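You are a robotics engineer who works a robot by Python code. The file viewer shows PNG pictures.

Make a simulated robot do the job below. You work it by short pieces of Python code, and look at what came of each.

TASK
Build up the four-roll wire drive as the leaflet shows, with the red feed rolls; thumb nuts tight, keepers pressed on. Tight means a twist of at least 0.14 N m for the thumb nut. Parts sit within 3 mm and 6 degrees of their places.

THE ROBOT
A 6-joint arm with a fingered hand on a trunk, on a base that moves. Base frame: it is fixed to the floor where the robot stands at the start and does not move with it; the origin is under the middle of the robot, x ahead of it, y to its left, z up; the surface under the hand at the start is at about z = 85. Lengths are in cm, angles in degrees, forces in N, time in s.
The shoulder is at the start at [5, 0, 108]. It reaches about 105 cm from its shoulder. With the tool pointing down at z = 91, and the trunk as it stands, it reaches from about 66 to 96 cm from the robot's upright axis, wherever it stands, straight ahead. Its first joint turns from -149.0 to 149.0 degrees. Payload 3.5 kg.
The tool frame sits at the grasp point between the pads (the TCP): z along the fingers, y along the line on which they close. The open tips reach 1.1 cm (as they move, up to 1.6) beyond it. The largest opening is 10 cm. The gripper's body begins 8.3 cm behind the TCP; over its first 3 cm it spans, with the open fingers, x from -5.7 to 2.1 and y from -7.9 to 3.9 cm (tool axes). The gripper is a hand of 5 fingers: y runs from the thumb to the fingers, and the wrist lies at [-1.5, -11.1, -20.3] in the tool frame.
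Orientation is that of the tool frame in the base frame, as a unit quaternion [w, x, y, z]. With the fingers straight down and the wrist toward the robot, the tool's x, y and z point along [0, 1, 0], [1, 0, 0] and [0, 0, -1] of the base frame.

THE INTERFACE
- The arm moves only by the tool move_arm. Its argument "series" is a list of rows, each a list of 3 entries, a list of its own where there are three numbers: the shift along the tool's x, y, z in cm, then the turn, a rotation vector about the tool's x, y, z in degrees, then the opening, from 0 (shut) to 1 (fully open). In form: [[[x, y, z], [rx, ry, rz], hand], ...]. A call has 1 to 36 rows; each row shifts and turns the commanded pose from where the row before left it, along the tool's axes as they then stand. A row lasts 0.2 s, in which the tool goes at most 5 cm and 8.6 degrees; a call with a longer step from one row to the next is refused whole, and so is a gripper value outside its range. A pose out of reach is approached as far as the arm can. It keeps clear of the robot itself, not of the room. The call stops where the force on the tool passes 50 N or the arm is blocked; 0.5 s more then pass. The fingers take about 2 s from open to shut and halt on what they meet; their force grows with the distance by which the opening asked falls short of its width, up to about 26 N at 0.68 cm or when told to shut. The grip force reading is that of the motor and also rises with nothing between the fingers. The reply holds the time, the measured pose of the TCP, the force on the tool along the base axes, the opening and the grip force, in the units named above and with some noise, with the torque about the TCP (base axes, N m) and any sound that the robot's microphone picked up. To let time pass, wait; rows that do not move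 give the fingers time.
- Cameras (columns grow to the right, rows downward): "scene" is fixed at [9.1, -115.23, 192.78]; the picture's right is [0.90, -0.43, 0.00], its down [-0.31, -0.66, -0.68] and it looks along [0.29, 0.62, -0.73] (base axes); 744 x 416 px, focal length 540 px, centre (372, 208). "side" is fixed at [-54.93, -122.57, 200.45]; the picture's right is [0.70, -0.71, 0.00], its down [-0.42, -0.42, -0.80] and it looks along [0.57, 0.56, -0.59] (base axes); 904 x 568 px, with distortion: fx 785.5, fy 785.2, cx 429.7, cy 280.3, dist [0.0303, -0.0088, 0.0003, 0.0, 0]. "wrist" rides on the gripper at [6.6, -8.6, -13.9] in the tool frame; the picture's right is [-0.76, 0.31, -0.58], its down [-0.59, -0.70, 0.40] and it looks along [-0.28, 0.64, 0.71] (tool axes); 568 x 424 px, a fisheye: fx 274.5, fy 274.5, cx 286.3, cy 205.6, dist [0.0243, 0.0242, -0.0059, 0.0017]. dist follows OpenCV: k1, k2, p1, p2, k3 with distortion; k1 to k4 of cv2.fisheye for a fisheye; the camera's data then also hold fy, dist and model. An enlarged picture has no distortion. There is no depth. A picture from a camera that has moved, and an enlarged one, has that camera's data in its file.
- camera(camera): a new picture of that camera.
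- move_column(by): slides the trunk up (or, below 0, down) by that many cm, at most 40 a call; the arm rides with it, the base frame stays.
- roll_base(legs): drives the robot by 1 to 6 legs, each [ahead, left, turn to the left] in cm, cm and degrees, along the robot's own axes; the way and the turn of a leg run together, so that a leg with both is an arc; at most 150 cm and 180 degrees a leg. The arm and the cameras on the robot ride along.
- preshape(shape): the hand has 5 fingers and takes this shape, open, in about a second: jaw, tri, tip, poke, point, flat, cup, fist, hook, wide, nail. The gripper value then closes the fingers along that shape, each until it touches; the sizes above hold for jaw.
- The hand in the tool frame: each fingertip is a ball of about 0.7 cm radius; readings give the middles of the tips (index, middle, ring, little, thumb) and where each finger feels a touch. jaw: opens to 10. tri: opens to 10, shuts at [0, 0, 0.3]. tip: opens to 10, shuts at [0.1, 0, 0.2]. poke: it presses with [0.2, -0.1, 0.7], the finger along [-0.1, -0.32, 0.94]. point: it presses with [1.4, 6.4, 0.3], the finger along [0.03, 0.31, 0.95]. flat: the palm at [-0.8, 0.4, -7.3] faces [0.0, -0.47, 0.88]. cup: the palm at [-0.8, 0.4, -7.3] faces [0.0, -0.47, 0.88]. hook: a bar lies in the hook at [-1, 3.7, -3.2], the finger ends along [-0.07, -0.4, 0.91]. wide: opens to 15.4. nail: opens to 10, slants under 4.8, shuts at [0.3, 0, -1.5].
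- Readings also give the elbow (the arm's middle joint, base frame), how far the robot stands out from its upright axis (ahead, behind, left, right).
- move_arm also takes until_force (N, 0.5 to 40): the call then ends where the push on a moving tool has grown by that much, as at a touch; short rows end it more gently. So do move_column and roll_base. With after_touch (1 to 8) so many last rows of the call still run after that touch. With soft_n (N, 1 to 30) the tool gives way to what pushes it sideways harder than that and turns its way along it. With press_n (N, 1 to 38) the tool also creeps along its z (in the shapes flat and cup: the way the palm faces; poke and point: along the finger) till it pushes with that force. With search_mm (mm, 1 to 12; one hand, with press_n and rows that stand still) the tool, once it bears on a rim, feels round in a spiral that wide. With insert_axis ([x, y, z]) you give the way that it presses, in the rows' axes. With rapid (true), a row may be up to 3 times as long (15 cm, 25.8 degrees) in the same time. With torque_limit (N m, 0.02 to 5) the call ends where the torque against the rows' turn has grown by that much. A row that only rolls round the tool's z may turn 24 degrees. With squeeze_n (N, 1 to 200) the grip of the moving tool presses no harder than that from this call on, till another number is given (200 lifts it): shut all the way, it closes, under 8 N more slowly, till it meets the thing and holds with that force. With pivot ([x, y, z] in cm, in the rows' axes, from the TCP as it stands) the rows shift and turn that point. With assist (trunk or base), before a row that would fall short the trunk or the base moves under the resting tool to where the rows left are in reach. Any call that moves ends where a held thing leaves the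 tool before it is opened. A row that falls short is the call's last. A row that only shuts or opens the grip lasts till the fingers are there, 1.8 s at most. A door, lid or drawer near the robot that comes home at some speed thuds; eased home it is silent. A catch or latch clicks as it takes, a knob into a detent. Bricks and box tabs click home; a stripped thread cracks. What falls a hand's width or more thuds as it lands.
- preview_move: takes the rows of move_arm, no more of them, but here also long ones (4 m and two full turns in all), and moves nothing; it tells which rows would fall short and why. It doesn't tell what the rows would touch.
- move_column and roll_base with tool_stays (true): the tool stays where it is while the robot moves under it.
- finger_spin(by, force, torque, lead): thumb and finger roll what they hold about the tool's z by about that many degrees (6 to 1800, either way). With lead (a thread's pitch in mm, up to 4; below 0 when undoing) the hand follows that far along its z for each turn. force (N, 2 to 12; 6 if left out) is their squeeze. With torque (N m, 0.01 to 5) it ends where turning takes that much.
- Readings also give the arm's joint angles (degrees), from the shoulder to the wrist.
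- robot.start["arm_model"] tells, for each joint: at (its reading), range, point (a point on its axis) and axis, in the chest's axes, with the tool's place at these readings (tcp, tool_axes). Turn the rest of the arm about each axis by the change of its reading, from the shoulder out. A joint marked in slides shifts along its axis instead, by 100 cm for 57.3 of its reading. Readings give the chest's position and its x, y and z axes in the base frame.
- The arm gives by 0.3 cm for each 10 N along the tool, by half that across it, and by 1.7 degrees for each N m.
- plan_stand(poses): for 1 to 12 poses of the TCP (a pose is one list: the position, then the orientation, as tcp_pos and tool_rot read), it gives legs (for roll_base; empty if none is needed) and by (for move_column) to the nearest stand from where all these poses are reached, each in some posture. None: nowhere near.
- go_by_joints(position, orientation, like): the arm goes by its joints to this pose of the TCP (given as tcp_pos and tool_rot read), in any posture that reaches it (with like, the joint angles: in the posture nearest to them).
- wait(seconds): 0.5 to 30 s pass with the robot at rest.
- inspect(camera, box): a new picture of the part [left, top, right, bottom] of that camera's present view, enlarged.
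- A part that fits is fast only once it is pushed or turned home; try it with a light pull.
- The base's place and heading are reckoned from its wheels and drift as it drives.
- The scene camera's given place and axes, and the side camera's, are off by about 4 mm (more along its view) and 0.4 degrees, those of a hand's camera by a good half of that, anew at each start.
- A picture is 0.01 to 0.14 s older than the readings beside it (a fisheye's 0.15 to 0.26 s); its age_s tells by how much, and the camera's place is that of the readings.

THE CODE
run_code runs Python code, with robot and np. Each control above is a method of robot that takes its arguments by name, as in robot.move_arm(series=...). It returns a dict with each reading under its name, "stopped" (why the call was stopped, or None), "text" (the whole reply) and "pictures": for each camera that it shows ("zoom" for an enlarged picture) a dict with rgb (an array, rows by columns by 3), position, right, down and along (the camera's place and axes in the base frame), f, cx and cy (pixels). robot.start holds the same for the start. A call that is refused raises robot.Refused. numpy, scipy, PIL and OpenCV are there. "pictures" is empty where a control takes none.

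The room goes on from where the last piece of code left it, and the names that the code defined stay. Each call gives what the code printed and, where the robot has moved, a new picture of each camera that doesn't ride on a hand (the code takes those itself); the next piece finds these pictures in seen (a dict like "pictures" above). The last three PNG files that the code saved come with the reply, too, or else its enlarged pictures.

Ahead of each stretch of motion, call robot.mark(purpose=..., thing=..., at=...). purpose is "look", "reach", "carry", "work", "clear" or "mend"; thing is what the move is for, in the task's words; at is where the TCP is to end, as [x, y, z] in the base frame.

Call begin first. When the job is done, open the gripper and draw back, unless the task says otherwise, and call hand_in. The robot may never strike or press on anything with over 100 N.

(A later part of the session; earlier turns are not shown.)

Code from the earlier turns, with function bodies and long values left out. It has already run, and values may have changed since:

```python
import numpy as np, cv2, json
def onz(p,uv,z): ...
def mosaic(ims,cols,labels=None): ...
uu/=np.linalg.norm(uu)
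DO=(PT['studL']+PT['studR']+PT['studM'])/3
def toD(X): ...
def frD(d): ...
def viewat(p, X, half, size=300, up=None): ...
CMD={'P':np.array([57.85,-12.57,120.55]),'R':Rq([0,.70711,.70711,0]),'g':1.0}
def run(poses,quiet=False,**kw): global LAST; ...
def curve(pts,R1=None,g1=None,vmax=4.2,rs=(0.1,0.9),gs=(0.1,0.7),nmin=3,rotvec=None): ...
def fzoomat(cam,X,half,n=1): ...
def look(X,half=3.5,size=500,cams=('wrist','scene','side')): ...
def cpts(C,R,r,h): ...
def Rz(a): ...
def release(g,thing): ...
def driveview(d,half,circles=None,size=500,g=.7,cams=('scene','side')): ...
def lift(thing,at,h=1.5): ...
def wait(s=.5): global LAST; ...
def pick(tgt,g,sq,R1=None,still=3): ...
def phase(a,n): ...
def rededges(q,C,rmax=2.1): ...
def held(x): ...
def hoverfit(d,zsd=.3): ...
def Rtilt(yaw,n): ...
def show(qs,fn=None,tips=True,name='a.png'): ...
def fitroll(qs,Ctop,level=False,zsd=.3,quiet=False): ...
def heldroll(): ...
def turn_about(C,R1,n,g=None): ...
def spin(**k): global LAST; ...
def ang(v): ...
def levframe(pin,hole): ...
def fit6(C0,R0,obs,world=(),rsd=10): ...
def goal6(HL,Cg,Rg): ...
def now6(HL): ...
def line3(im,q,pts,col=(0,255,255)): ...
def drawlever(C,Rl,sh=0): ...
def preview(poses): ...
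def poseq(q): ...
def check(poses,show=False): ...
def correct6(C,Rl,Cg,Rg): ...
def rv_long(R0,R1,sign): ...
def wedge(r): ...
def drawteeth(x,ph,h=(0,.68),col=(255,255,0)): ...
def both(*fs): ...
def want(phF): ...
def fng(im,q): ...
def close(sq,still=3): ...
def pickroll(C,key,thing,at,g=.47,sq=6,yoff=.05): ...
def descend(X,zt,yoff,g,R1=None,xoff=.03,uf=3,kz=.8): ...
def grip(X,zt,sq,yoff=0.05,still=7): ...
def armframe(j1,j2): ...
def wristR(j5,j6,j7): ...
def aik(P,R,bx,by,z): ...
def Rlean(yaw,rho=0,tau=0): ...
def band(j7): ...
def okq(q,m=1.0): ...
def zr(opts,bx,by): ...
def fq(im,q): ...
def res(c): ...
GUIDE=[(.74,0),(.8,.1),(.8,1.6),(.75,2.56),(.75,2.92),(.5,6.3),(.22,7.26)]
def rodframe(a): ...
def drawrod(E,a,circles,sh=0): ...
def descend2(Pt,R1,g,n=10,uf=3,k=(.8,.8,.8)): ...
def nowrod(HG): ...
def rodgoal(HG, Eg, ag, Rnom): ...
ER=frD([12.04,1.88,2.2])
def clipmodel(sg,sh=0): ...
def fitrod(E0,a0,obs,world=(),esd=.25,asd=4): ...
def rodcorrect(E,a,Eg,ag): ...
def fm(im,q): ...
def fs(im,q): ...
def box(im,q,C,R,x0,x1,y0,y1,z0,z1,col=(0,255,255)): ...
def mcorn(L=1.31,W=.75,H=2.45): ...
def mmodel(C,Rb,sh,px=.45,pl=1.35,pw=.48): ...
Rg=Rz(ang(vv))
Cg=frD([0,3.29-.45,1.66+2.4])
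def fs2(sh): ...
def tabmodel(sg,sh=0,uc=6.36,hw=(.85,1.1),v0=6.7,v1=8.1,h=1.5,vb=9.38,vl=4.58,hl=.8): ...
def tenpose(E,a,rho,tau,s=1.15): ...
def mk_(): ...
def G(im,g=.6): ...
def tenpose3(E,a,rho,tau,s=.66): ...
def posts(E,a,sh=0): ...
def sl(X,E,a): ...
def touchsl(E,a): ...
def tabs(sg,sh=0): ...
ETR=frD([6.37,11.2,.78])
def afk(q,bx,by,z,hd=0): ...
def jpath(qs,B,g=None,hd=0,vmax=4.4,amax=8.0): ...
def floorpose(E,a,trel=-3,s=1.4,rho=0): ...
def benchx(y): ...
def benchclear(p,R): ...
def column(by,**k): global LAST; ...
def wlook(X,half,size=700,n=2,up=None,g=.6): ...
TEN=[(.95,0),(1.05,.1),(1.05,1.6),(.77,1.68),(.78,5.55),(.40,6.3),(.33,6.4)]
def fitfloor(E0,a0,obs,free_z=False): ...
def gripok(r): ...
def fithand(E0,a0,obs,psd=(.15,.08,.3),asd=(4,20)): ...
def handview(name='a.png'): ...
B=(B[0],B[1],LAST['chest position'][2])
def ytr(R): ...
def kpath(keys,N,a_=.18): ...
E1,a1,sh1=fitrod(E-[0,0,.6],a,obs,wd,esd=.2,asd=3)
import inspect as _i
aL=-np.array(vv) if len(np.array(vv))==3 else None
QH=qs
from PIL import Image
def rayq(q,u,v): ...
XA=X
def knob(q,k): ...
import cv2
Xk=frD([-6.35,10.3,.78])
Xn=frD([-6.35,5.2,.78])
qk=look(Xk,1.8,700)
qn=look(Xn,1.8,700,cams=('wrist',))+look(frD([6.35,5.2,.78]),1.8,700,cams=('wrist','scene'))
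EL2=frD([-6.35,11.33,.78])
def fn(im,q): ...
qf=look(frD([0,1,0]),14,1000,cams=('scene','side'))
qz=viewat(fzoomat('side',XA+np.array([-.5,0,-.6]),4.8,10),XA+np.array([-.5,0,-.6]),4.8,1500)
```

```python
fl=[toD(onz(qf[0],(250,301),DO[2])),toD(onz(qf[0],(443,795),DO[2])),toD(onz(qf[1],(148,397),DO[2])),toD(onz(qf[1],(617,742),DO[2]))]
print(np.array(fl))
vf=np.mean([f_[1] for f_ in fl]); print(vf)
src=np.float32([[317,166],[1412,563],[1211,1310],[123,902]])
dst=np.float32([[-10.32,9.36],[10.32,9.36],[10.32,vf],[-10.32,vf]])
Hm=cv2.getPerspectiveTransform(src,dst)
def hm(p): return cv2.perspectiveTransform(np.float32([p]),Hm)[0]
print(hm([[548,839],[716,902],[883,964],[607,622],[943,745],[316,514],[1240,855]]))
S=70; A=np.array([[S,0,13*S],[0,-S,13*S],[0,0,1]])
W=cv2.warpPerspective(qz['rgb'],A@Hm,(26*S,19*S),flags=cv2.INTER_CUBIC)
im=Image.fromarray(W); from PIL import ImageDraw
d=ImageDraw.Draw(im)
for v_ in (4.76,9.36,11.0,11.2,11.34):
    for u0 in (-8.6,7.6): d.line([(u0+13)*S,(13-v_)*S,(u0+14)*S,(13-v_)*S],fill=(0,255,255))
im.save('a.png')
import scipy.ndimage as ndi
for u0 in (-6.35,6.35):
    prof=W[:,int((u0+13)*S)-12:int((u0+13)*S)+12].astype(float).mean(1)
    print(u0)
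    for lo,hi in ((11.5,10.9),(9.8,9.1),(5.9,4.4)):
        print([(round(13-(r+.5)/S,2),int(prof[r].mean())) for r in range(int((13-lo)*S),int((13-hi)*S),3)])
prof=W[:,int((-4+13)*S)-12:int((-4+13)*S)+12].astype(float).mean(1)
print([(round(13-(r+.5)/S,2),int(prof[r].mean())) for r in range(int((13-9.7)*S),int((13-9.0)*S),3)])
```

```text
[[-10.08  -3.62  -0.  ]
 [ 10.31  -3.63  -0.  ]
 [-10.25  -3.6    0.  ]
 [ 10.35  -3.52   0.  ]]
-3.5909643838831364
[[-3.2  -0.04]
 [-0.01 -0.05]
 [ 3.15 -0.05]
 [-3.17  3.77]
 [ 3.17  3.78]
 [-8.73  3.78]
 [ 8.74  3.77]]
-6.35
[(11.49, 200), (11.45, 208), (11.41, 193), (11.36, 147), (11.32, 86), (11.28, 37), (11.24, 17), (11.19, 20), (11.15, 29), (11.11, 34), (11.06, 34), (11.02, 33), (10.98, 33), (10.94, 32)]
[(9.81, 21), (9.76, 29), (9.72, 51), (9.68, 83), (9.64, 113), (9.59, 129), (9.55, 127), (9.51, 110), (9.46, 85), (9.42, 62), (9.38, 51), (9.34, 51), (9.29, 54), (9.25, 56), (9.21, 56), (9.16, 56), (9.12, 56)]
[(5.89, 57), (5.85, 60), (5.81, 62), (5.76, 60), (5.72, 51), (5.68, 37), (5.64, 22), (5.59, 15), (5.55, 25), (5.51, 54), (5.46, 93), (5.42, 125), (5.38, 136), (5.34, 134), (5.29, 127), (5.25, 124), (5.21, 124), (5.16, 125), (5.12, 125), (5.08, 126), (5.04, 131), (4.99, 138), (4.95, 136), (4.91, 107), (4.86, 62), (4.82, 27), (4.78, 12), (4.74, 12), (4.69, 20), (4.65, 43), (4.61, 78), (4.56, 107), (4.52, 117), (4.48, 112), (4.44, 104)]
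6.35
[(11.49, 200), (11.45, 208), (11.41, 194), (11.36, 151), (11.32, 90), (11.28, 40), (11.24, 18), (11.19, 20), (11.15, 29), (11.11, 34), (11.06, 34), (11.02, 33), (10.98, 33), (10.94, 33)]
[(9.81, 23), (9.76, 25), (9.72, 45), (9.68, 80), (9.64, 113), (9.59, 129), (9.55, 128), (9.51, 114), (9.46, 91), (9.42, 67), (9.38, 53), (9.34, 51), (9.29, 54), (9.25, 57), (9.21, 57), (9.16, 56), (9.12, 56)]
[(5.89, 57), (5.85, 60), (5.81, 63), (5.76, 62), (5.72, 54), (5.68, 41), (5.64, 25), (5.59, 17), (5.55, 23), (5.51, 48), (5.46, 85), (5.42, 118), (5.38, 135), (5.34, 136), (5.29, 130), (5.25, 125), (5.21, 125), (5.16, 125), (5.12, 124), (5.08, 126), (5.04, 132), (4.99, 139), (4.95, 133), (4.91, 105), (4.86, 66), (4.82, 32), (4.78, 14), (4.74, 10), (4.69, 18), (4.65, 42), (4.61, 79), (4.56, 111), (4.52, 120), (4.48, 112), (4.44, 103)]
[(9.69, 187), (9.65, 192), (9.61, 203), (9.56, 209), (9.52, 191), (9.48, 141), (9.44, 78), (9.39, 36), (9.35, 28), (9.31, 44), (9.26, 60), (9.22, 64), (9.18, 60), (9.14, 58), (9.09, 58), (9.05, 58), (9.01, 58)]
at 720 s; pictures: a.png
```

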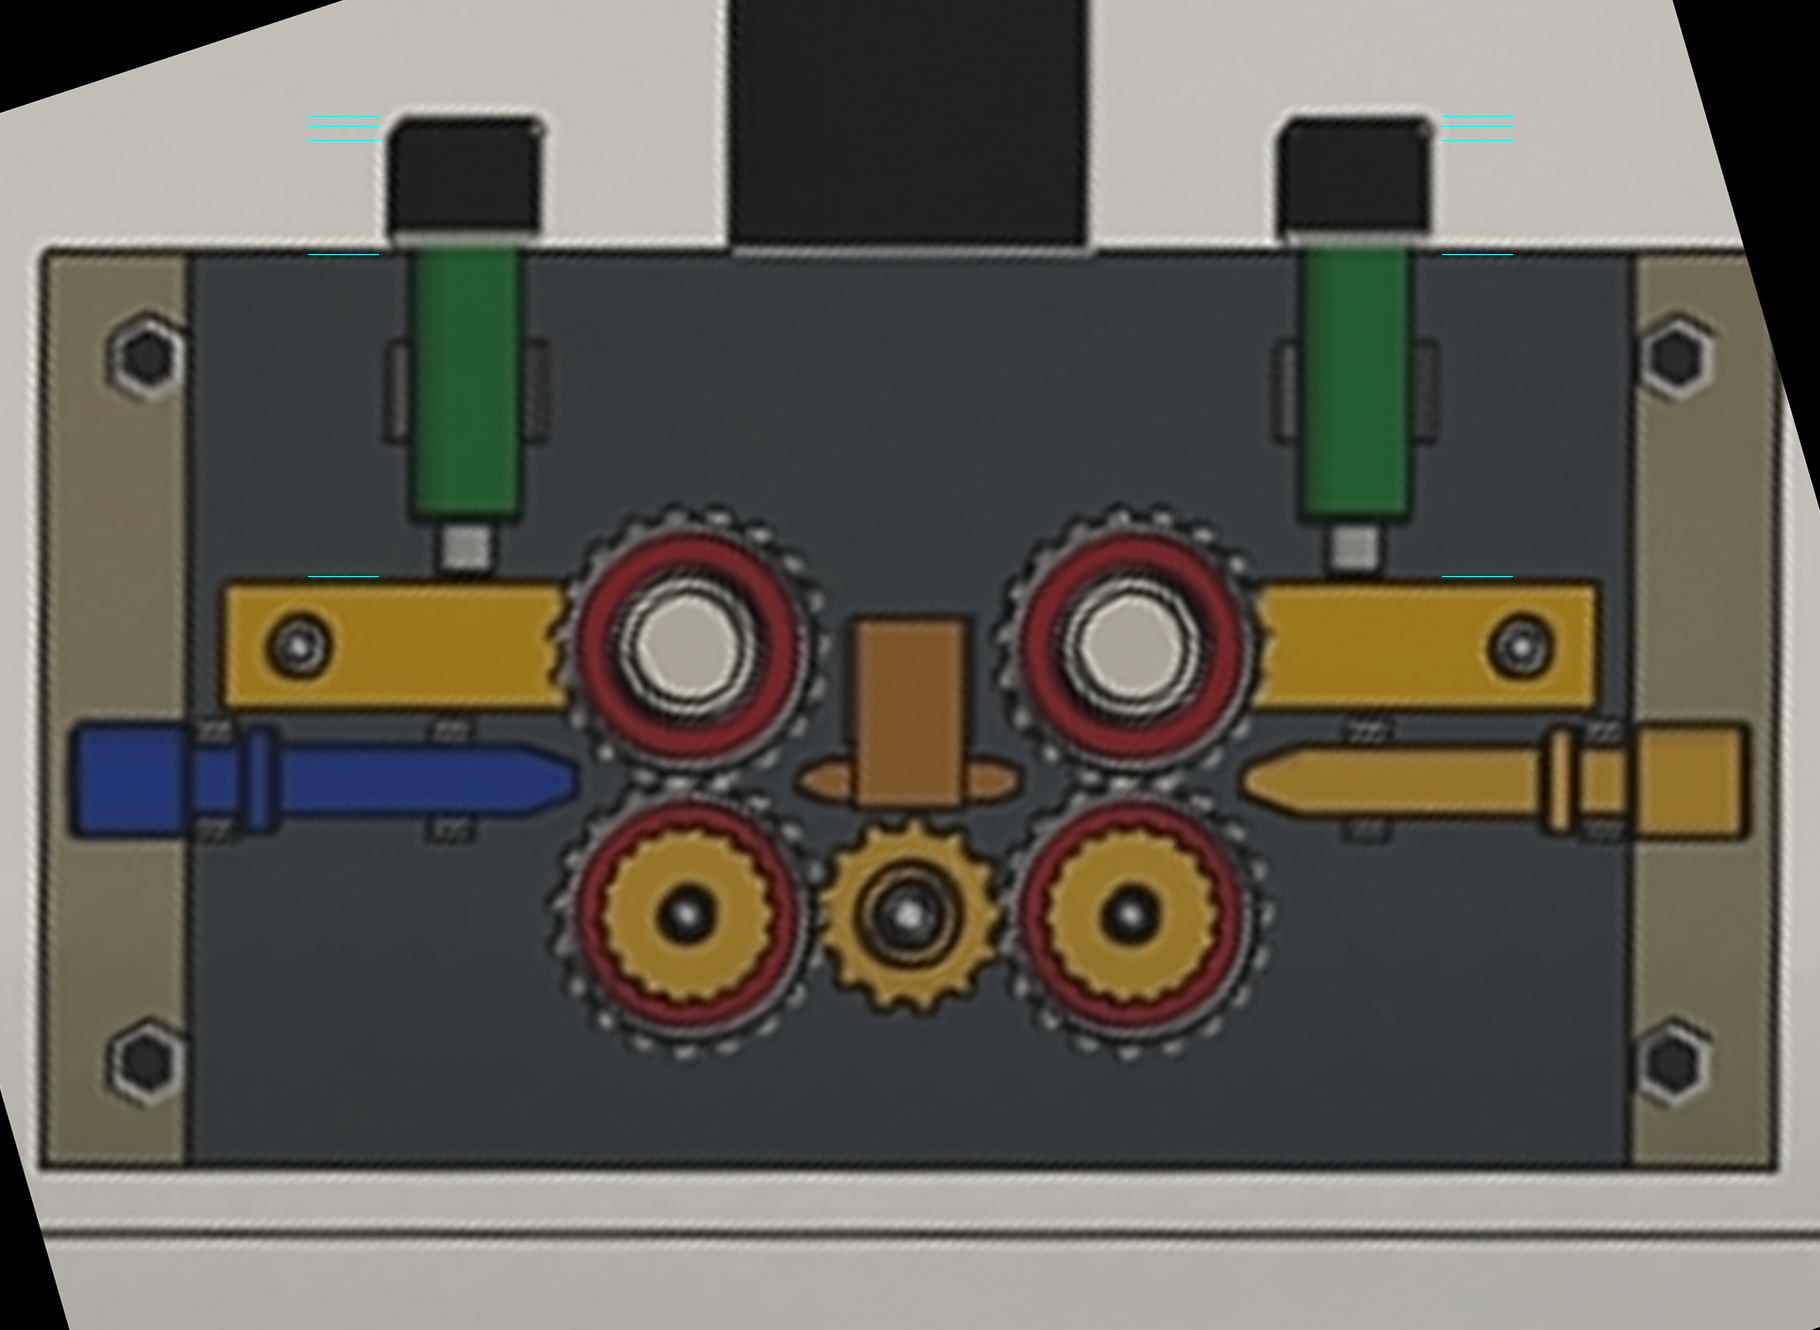

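View /workdir/runs/start0/a.png

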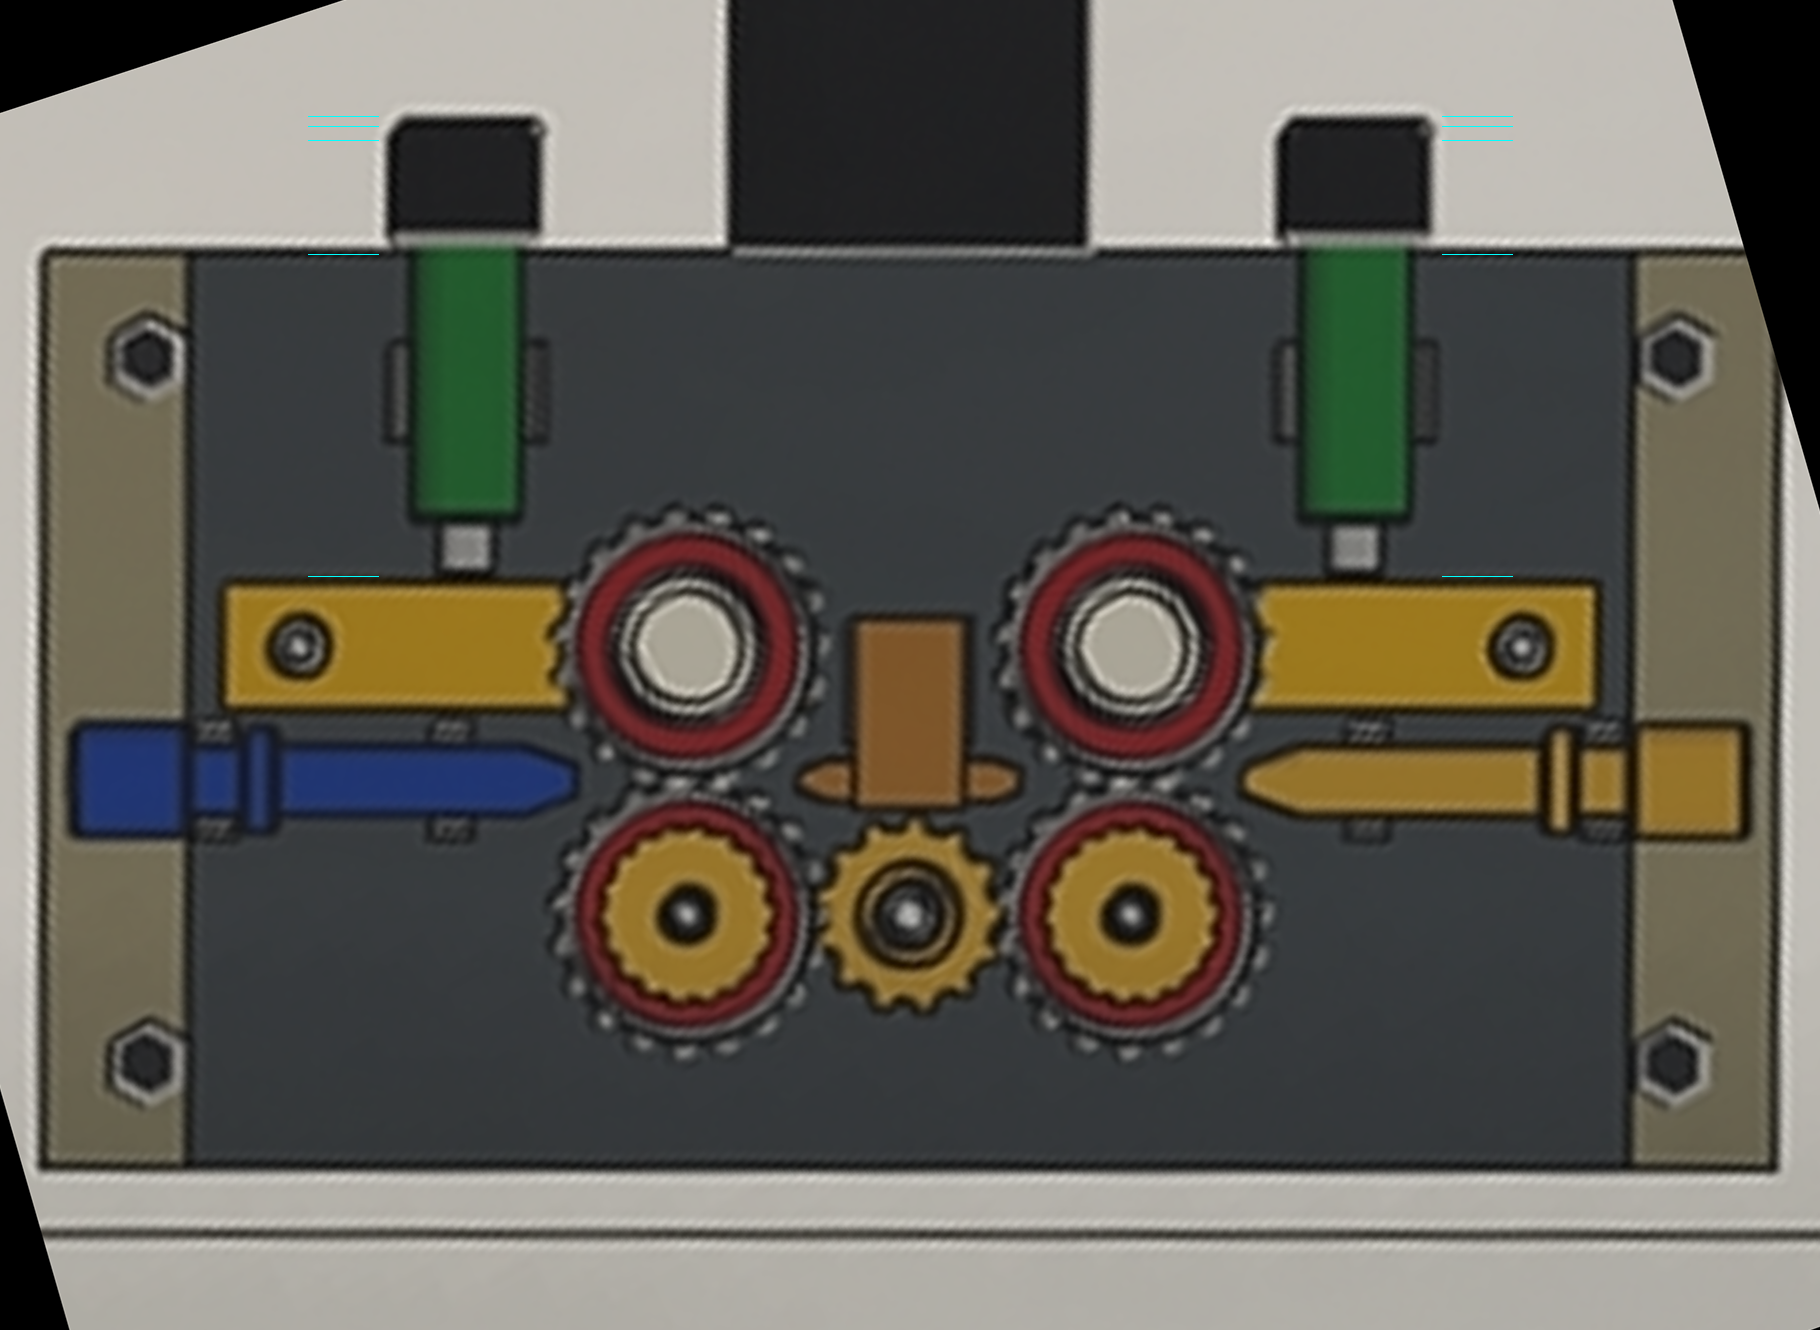

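```python
print(GUIDE)
for k in ['Cg','Rg','EB','EG','EBL','EBR','ER']:
    if k in globals(): print(k,globals()[k])
q1=look(frD([-8.3,1.9,2.2]),4.6,700)
q2=look(frD([8.3,1.9,2.2]),4.6,700)
q3=look(frD([0,2,2.5]),5.5,700)
show(q1+q2+q3,None,tips=False,name='a.png')
```

```text
[(0.74, 0), (0.8, 0.1), (0.8, 1.6), (0.75, 2.56), (0.75, 2.92), (0.5, 6.3), (0.22, 7.26)]
Cg [ 48.82 -20.65  97.98]
Rg [[ 1.    0.09  0.  ]
 [-0.09  1.   -0.  ]
 [-0.    0.    1.  ]]
ER [ 46.74 -32.55  96.12]
at 720 s; pictures: none, as the robot has not moved
```

View /workdir/runs/start0/a.png

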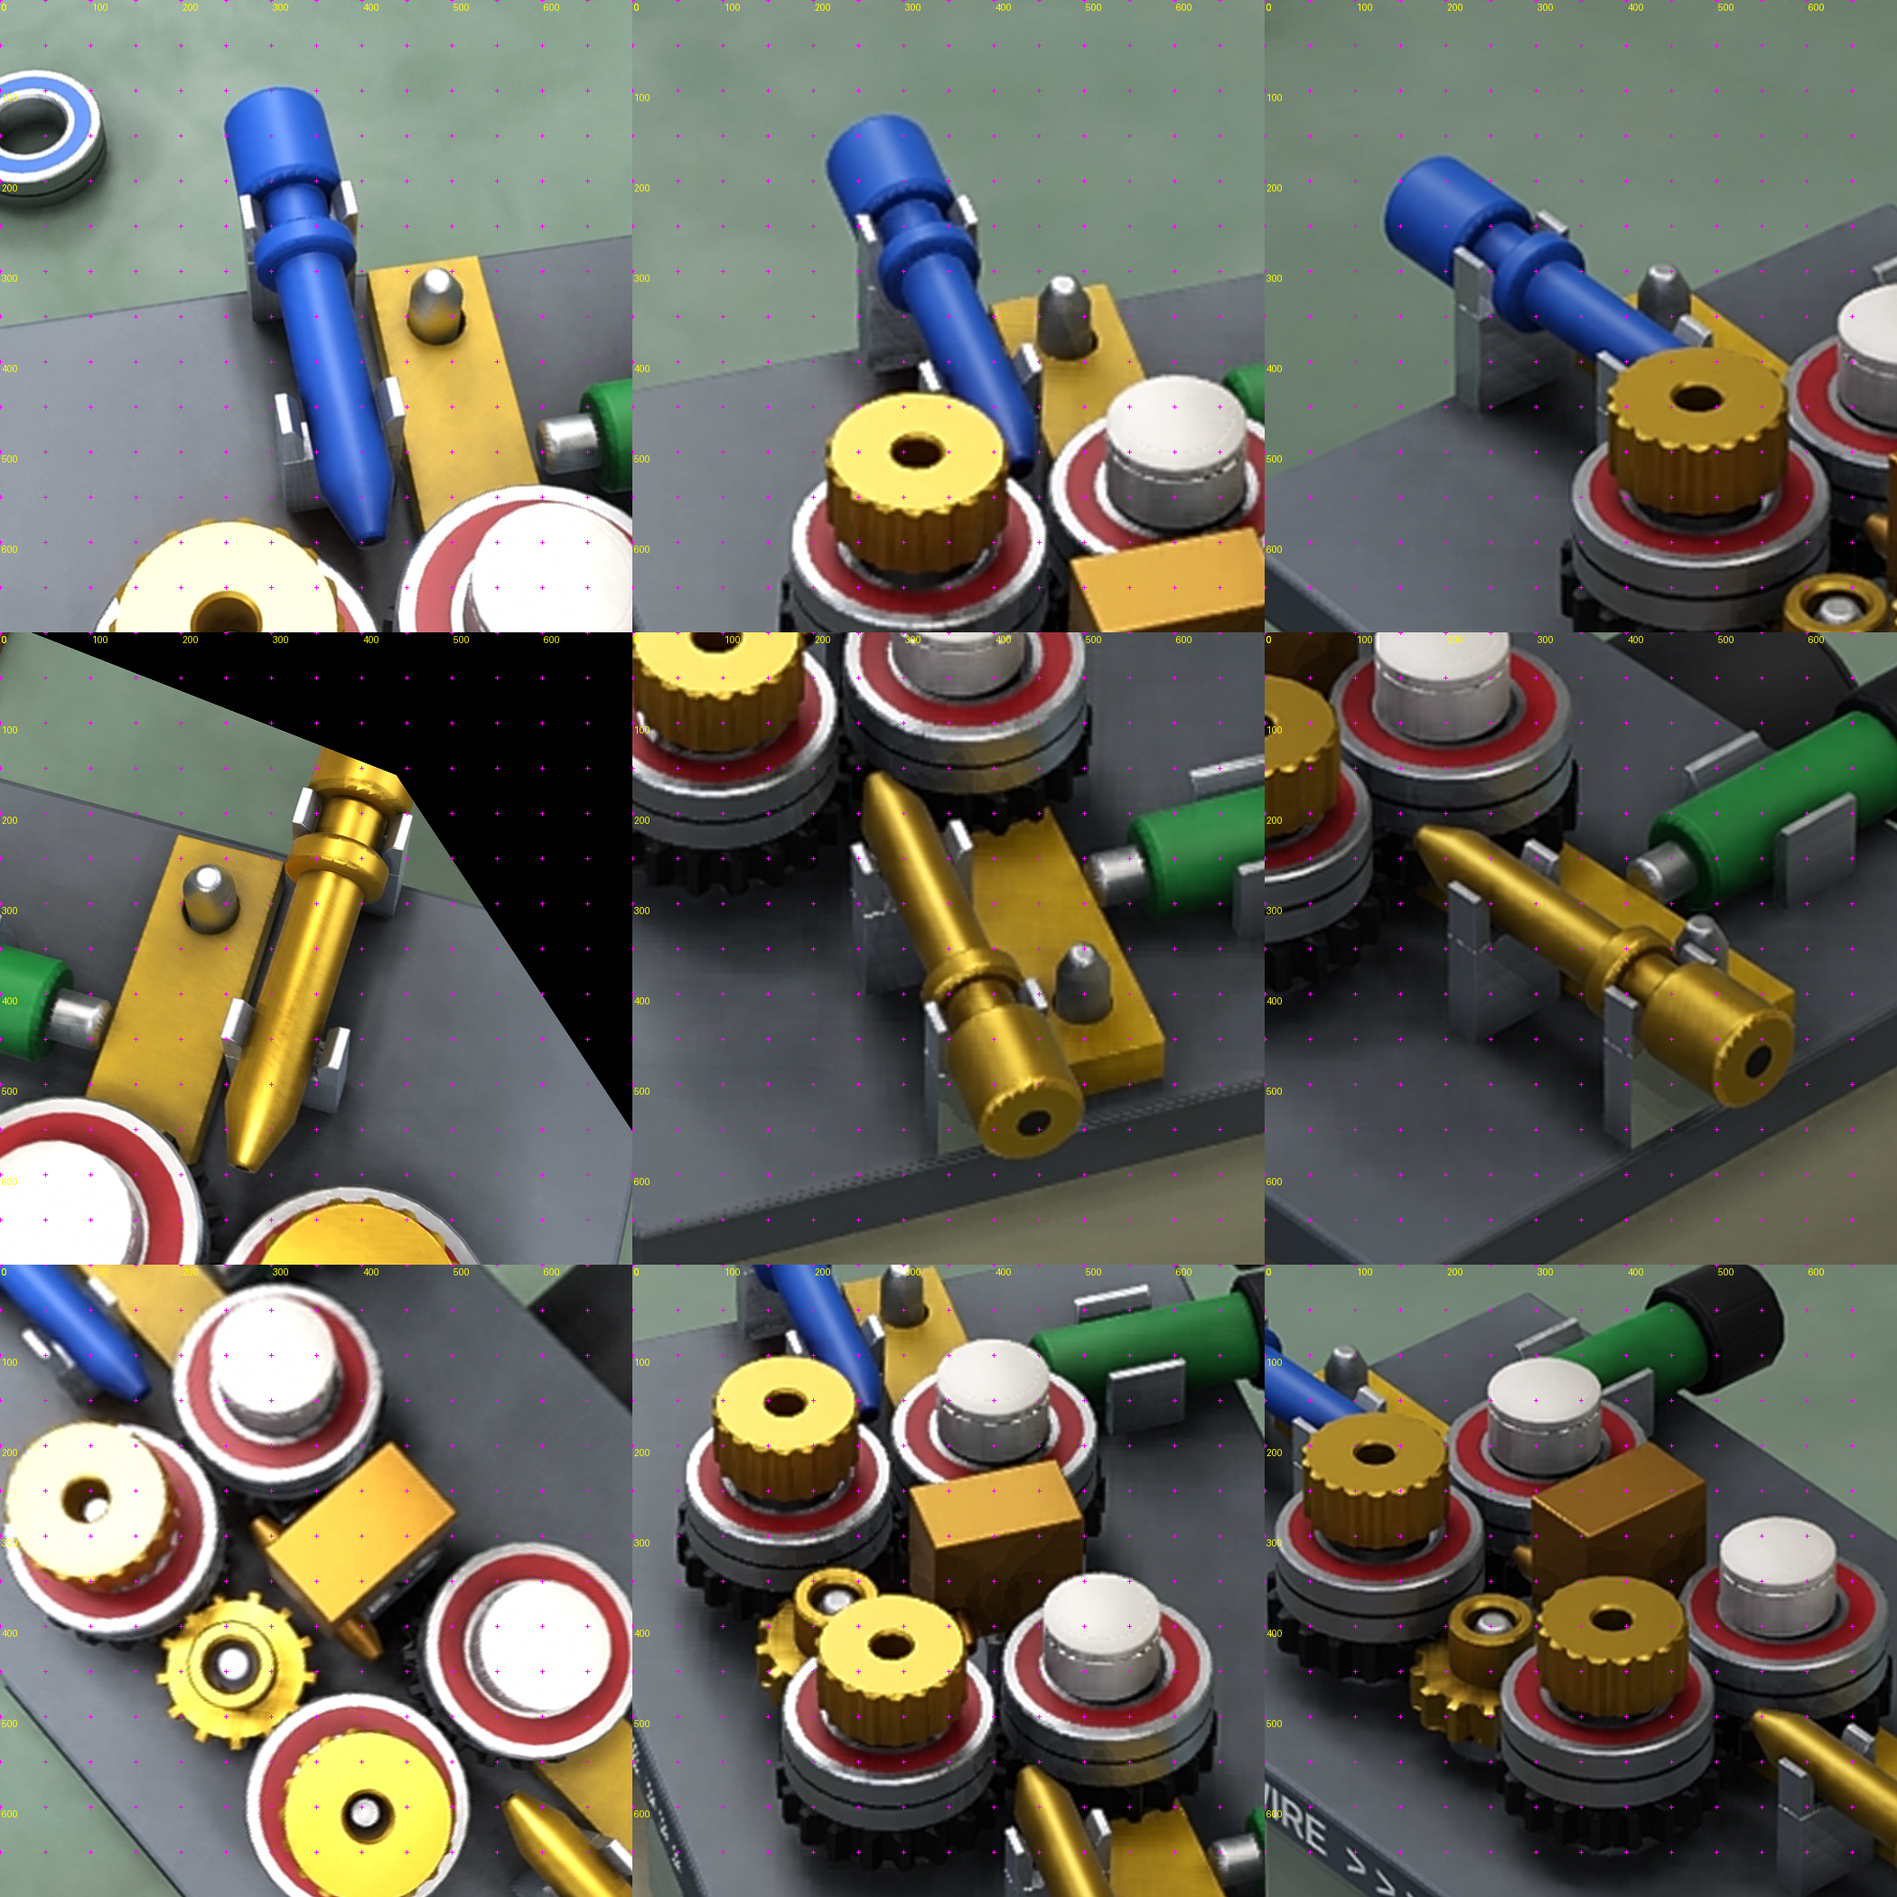

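```python
print(toD(ER),toD(Cg))
uu_=np.array(uu)
EBn=frD([-11.93,1.91,2.2]); ERn=frD([11.93,1.91,2.2])
def fn(im,q):
    drawrod(EBn,uu_,GUIDE,sh1)(im,q); drawrod(ERn,-uu_,GUIDE,sh1)(im,q)
def fn2(im,q):
    s=sh1 if q['src']['cam']=='wrist' else 0
    for sg in(-1,1):
        line3(im,q,cpts(frD([sg*3.17,0,4.42])-s,np.eye(3),1.2,0)); line3(im,q,cpts(frD([sg*3.17,3.82,4.1])-s,np.eye(3),.92,0))
    mmodel(Cg,Rg,s*np.ones(3))(im,q)
show(q1+q2,fn,tips=False,name='a.png')
q4=look(frD([0,2,3.5]),5.0,700)
show(q4,fn2,tips=False,name='b.png')
```

```text
[12.04  1.88  2.2 ] [0.   2.84 4.06]
at 720 s; pictures: none, as the robot has not moved
```

View /workdir/runs/start0/a.png

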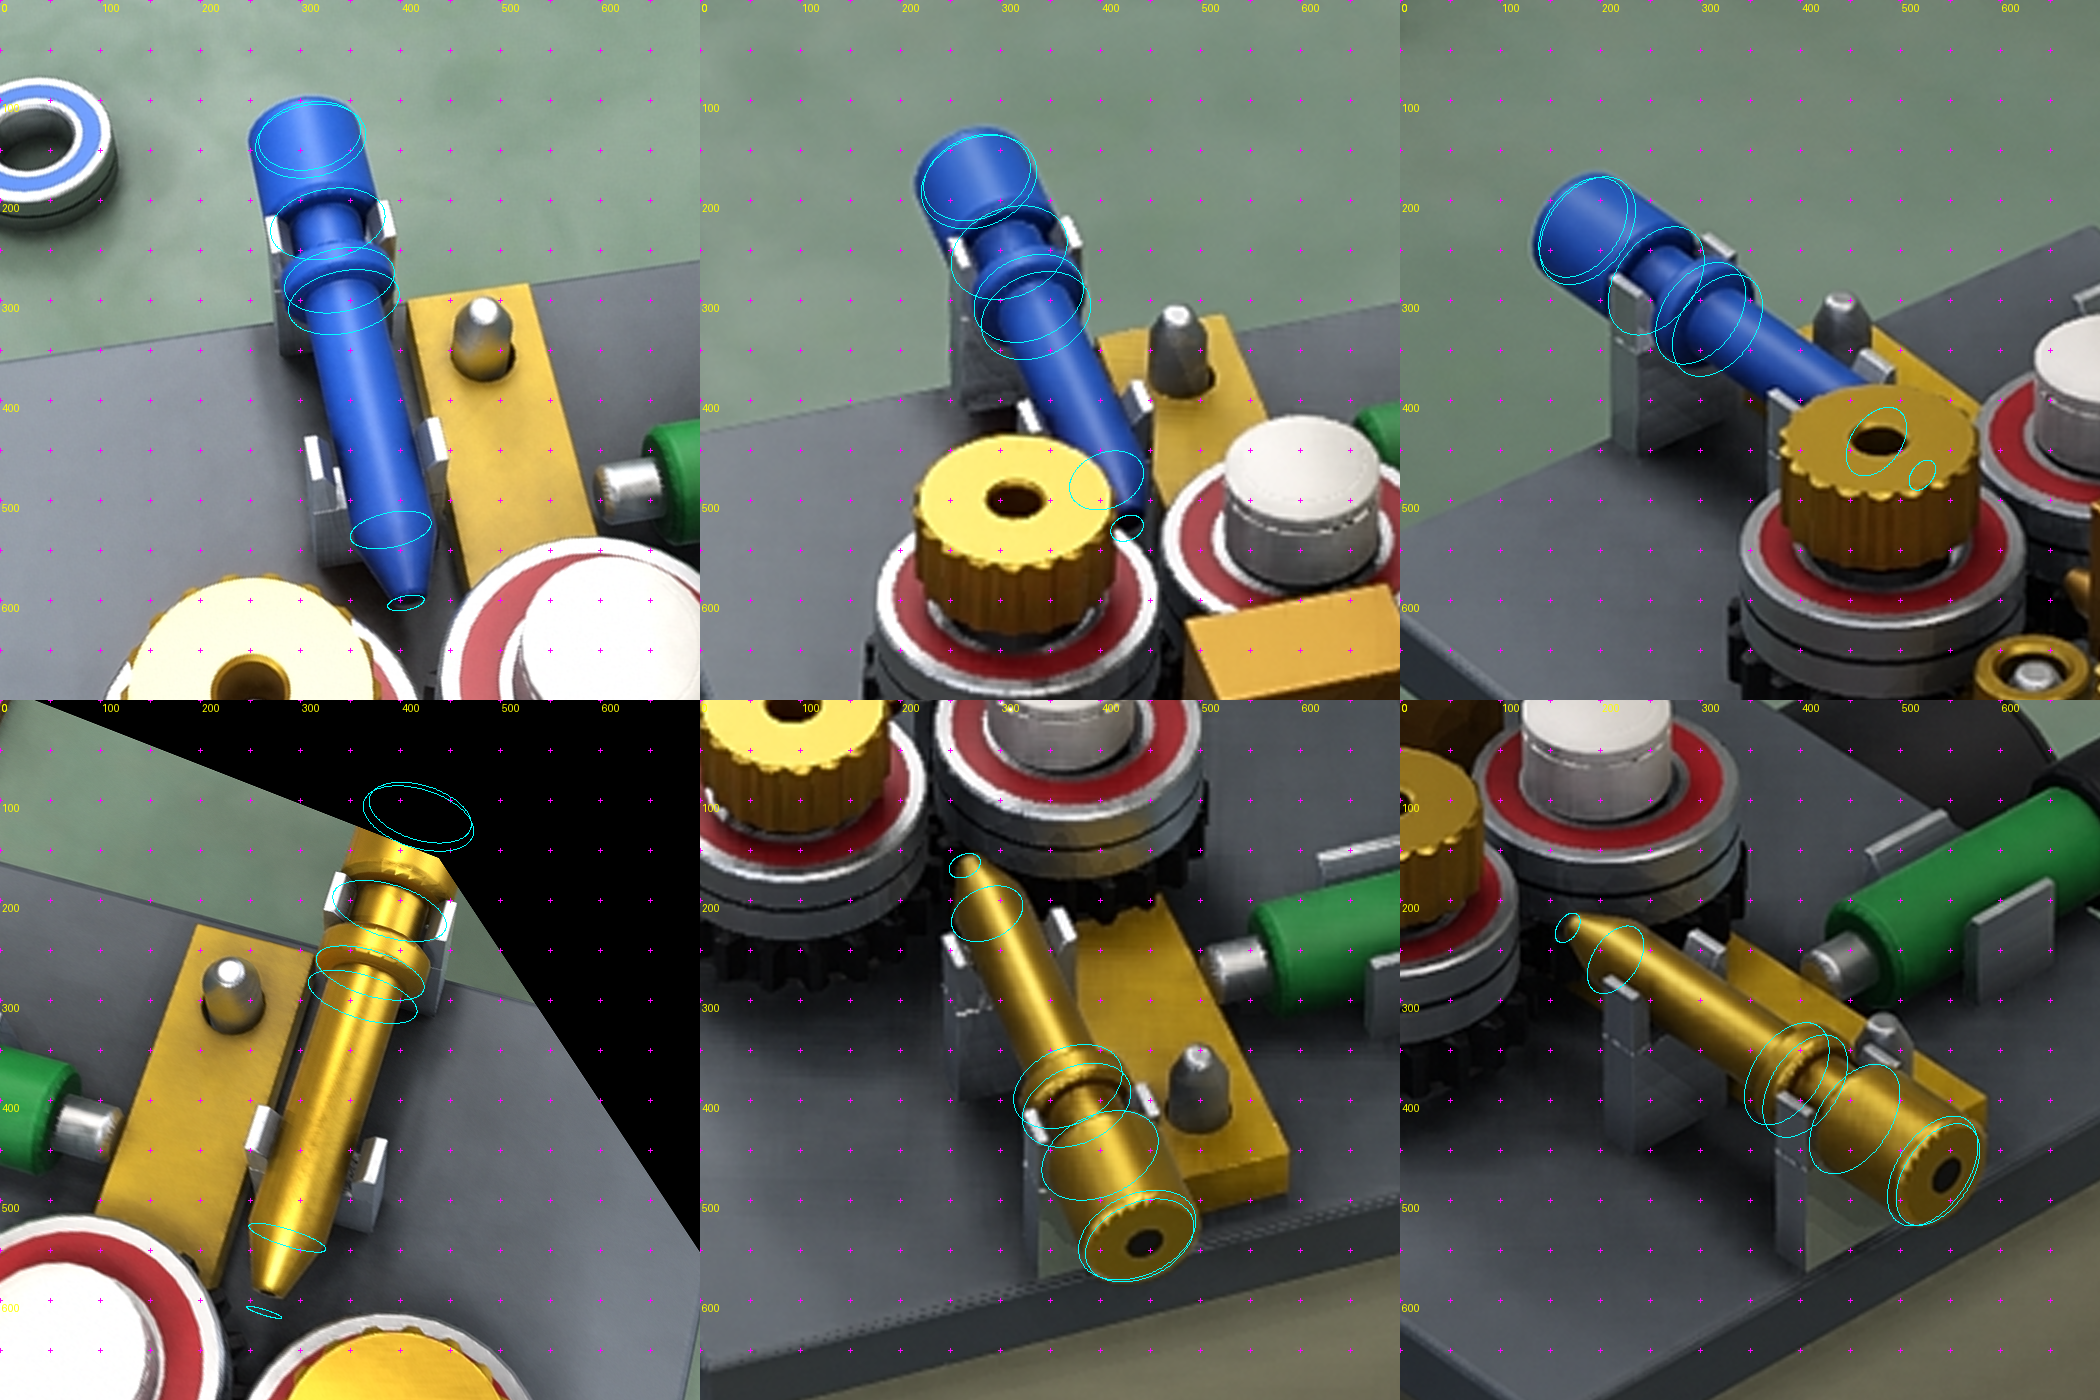

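View /workdir/runs/start0/b.png

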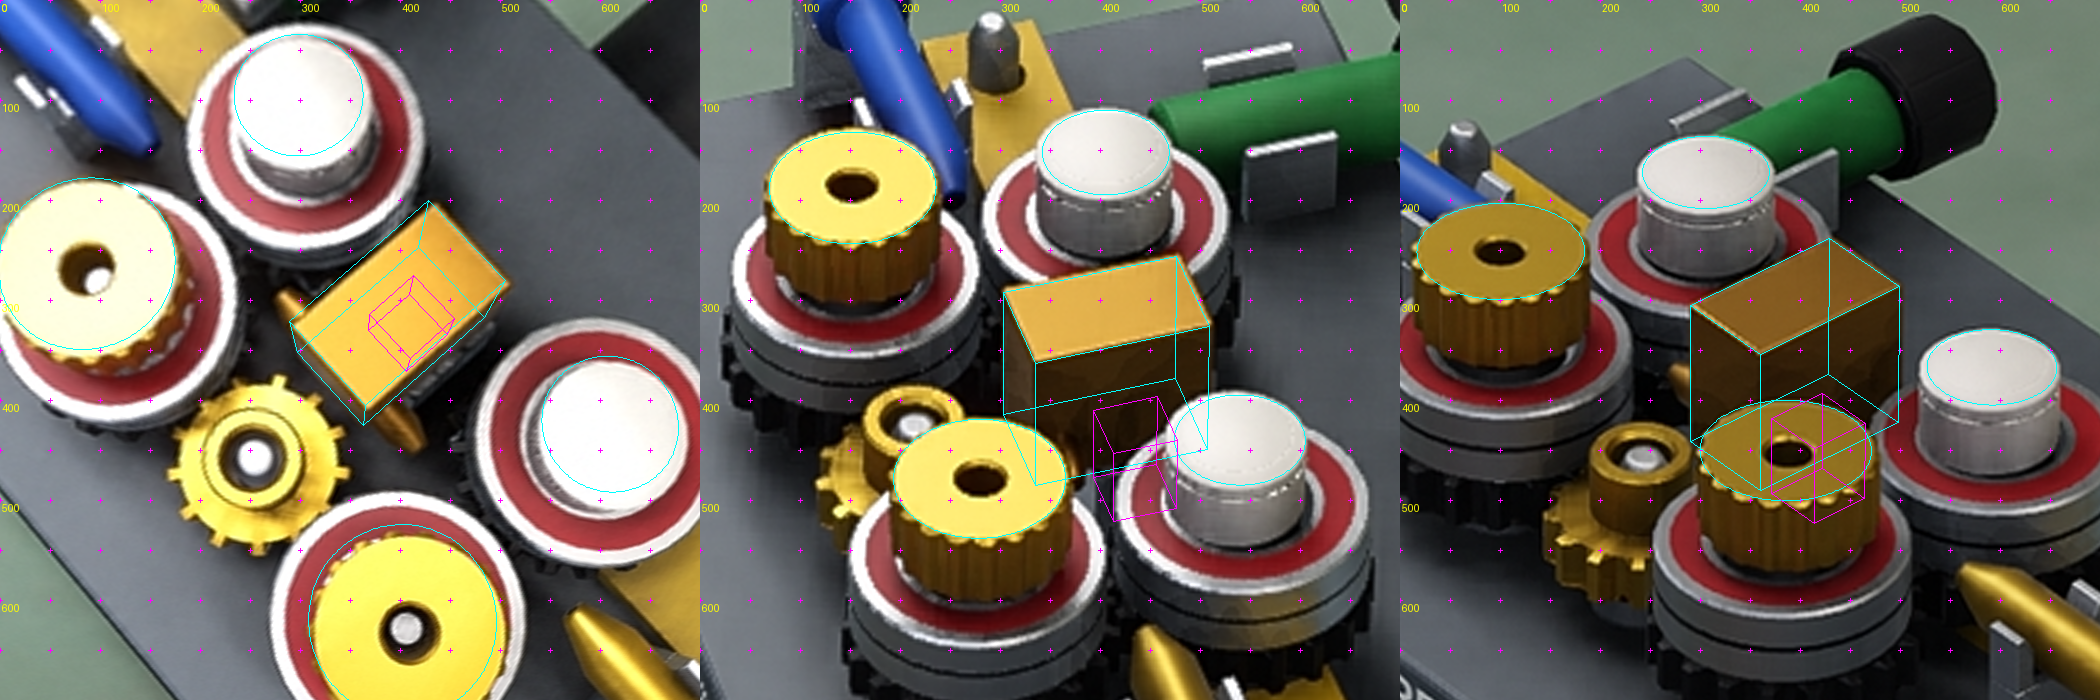

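```python
print(B, CMD['P'], ytr(CMD['R']) if True else None)
for tgt,yaw,rho,tau in [([50,-6,114],70,0,-8),([50,-6,114],82,0,-8),([48,-4,114],60,10,-8),([52,-4,115],75,10,-10)]:
    P0=CMD['P']
    ps=curve([P0+[0,0,6],(P0+np.array(tgt))/2+[0,0,5],tgt],R1=Rlean(yaw,rho,tau),g1=1.0,gs=(.25,1.0),rs=(.2,1.))
    print(tgt,yaw,len(ps),check(ps,show=True))
```

```text
(-12.96, -3.64, 120.29) [ 55.71 -14.79  99.75] [81.84  0.   -8.  ]
would fall short: row 4, 5, 6 (row 4: the arm would meet the robot's body; short by 1.3 cm and 1.0 degrees; no clear posture reaches the last pose from here; it does with the base -7.1 cm ahead and -7.1 to the left; it does with the tool turned by [6.0, -14.0, 1.0] degrees about the base axes; with assist the robot looks for a place from which the rows are in reach)
[[  20.   91.   10.   38.  -91. -103.]
 [  19.   94.    9.   38.  -93. -100.]
 [  18.   98.    8.   38.  -93.  -94.]
 [  16.  101.    7.   37.  -93.  -89.]
 [  14.  104.    5.   36.  -92.  -83.]
 [  13.  104.    5.   36.  -91.  -81.]]
[50, -6, 114] 70 6 False
would fall short: row 4, 5, 6 (row 4: the arm would meet the robot's body; short by 1.6 cm and 0.0 degrees; no clear posture reaches the last pose from here; it does with the base -14.1 cm ahead and -14.1 to the left; it does with the tool turned by [9.0, -12.0, 1.0] degrees about the base axes; with assist the robot looks for a place from which the rows are in reach)
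[[  20.   91.   10.   38.  -91. -103.]
 [  19.   94.    9.   38.  -94. -101.]
 [  18.   98.    9.   38.  -96.  -98.]
 [  16.  101.    8.   38.  -97.  -95.]
 [  14.  103.    7.   38.  -98.  -92.]
 [  13.  104.    6.   38.  -98.  -90.]]
[50, -6, 114] 82 6 False
would fall short: row 4, 5, 6, 7 (row 4: the arm would meet the robot's body; short by 0.4 cm and 0.0 degrees; another posture of the arm reaches the last pose; with assist the robot looks for a place from which the rows are in reach)
[[  20.   91.   10.   38.  -91. -103.]
 [  19.   94.    9.   37.  -93. -100.]
 [  17.   97.    8.   35.  -92.  -93.]
 [  15.  101.    6.   32.  -91.  -85.]
 [  11.  104.    5.   28.  -90.  -77.]
 [   8.  106.    4.   24.  -89.  -69.]
 [   6.  107.    3.   22.  -89.  -65.]]
[48, -4, 114] 60 7 False
would fall short: row 5, 6, 7 (row 5: the arm would meet the robot's body; short by 2.7 cm and 2.0 degrees; no clear posture reaches the last pose from here; it does with the base -7.1 cm ahead and -7.1 to the left; it does with the tool turned by [7.0, -13.0, 4.0] degrees about the base axes; with assist the robot looks for a place from which the rows are in reach)
[[  20.   91.   10.   38.  -91. -103.]
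 [  19.   94.    9.   37.  -93. -101.]
 [  17.   97.    9.   35.  -93.  -97.]
 [  15.  100.    8.   33.  -93.  -92.]
 [  11.  103.    7.   30.  -93.  -87.]
 [   8.  106.    7.   27.  -93.  -82.]
 [   7.  106.    6.   25.  -92.  -80.]]
[52, -4, 115] 75 7 False
at 720 s; pictures: scene, side
```

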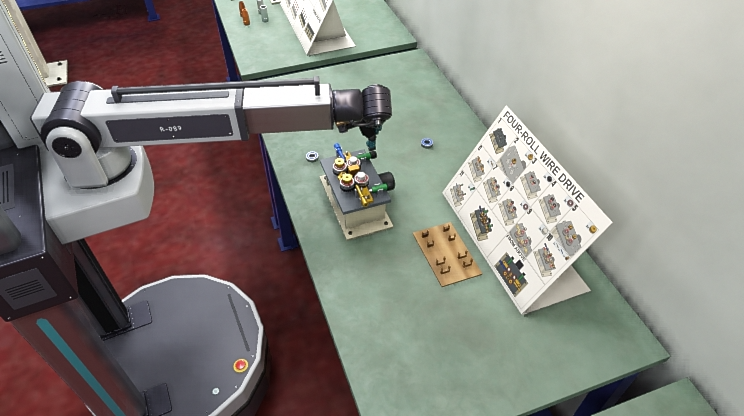

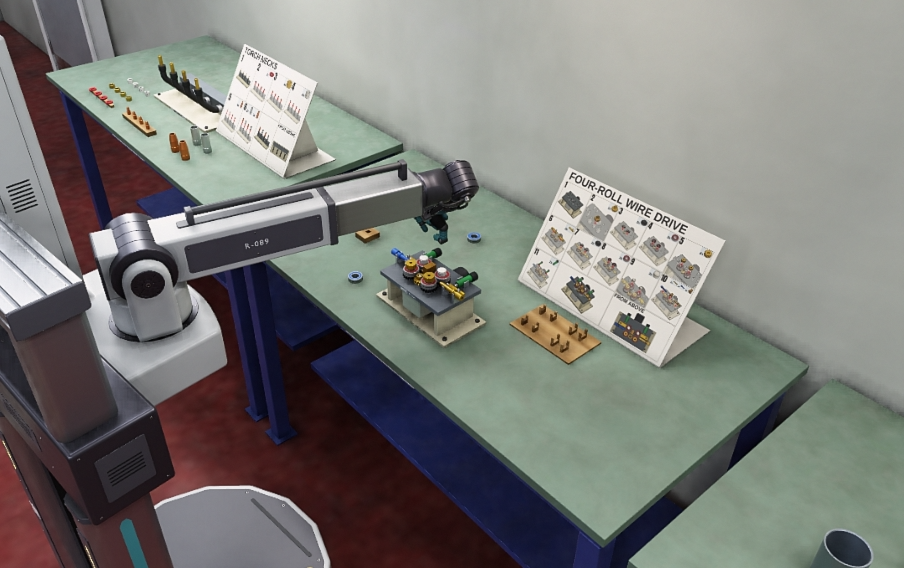

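```python
q0=aik(CMD['P'],CMD['R'],*B); print(q0)
q1_=q0+[0,5,0,0,1.5,0]; q2_=q0+[-2,10,-3,0,4,0]; q3_=q0+[-6,13,-9,0,7,0]
ps=jpath([q0,q1_,q2_,q3_],B,g=1.0,vmax=3.6)
n=len(ps)
ps=[(p,R,CMD['g']+(1-CMD['g'])*np.clip((i-1)/(n-2),0,1)) for i,(p,R,g) in enumerate(ps)]
for p,R,g in ps: print(toD(p),round(g,2))
print(check(ps,show=True)); PSEND=ps
```

```text
[  19.89   89.79   64.57   37.76  -90.6  -104.29]
[-6.41  9.55  6.87] 0.29
[-6.58 10.27  9.73] 0.29
[-7.42 10.41 12.74] 0.43
[-8.9   9.83 15.43] 0.57
[-10.84   8.61  17.55] 0.72
[-12.87   7.    18.95] 0.86
[-13.66   6.3   19.34] 1.0
[[  20.   91.   10.   38.  -90. -104.]
 [  19.   93.    9.   38.  -89. -104.]
 [  19.   96.    9.   38.  -88. -104.]
 [  17.   99.    8.   38.  -87. -104.]
 [  16.  101.    6.   38.  -85. -104.]
 [  14.  102.    5.   38.  -84. -104.]
 [  14.  103.    5.   38.  -83. -104.]]
True
at 720 s; pictures: scene, side
```

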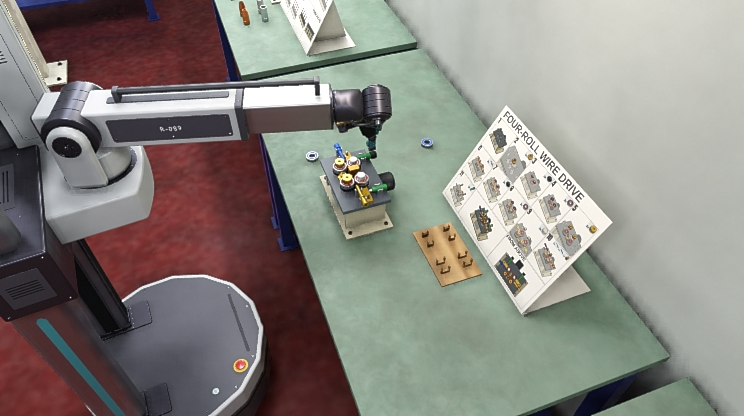

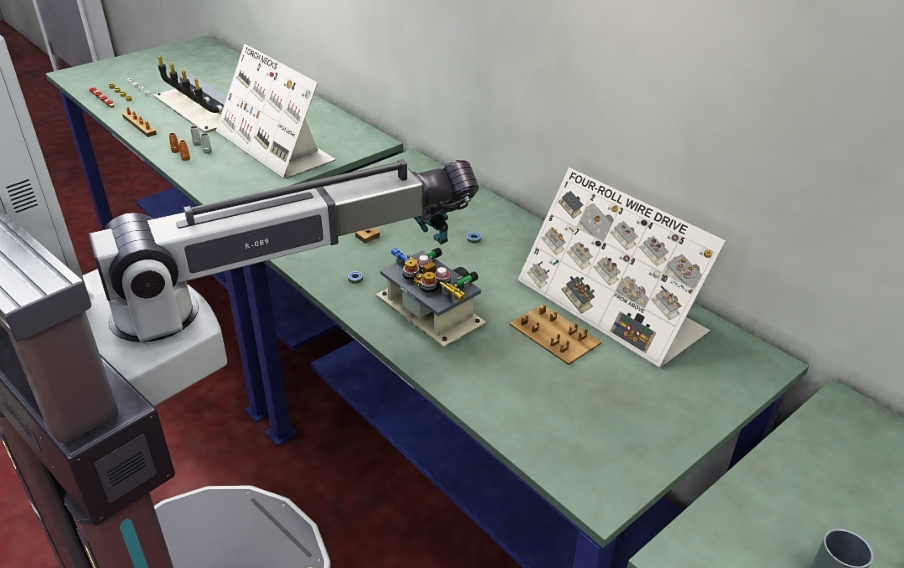

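```python
robot.mark(purpose='clear',thing='wire drive',at=[float(x) for x in PSEND[-1][0]])
r=run(PSEND)
print(r['text'])
qf=look(frD([0,2,1]),14,1000,cams=('scene','side'))
show(qf,None,tips=False,name='a.png')
s0=[Image.fromarray(robot.start['pictures']['side']['rgb']),Image.fromarray(robot.camera(camera='side')['pictures']['side']['rgb'])]
mosaic(s0,2).save('b.png')
```

```text
t=723.1 tcp_pos=[53.33, -7.43, 113.34] force=[-0.7, -0.1, 0.5] ft_torque=[0.01, 0.01, -0.02] gripper_width=9.97 gripper_force=0.1 | err [-0.21 -0.05  0.08] [ 0.2  -0.21 -0.13] | tips [0.0, 5.51, -0.08] [0.05, -5.79, 0.32] | q [13.9, 102.7, 0.0, 4.4, 37.9, -83.5, -104.3] chestz 120.2 {}
t: 723.1
tcp_pos: [53.33, -7.43, 113.34]
tool_rot: [0.228, 0.055, 0.972, -0.034]
force: [-0.7, -0.1, 0.5]
ft_torque: [0.01, 0.01, -0.02]
gripper_width: 9.97
gripper_force: 0.1
shape: nail
fingertips: [[0.0, 5.51, -0.08], [-0.92, -1.22, -3.29], [-2.32, -1.67, -4.14], [-3.3, -1.57, -4.88], [0.05, -5.79, 0.32]]
joint angles: [13.9, 102.7, 0.0, 4.4, 37.9, -83.5, -104.3]
elbow: [35.0, -14.58, 130.47]
joints allow a turn about the tool's z of: [40.0, -80.0]
trunk travel left (down, up): [-69.8, 1.2]
robot x, y, heading: [-12.93, -3.66, 0.0]
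stands out: [70.1, 34.1, 31.0, 31.0]
chest position: [-13.37, -3.75, 120.2]
chest axes: [[1.0, -0.0003, 0.0007], [0.0003, 1.0, -0.0004], [-0.0007, 0.0004, 1.0]]
at 723 s; pictures: scene, side, a.png, b.png
```

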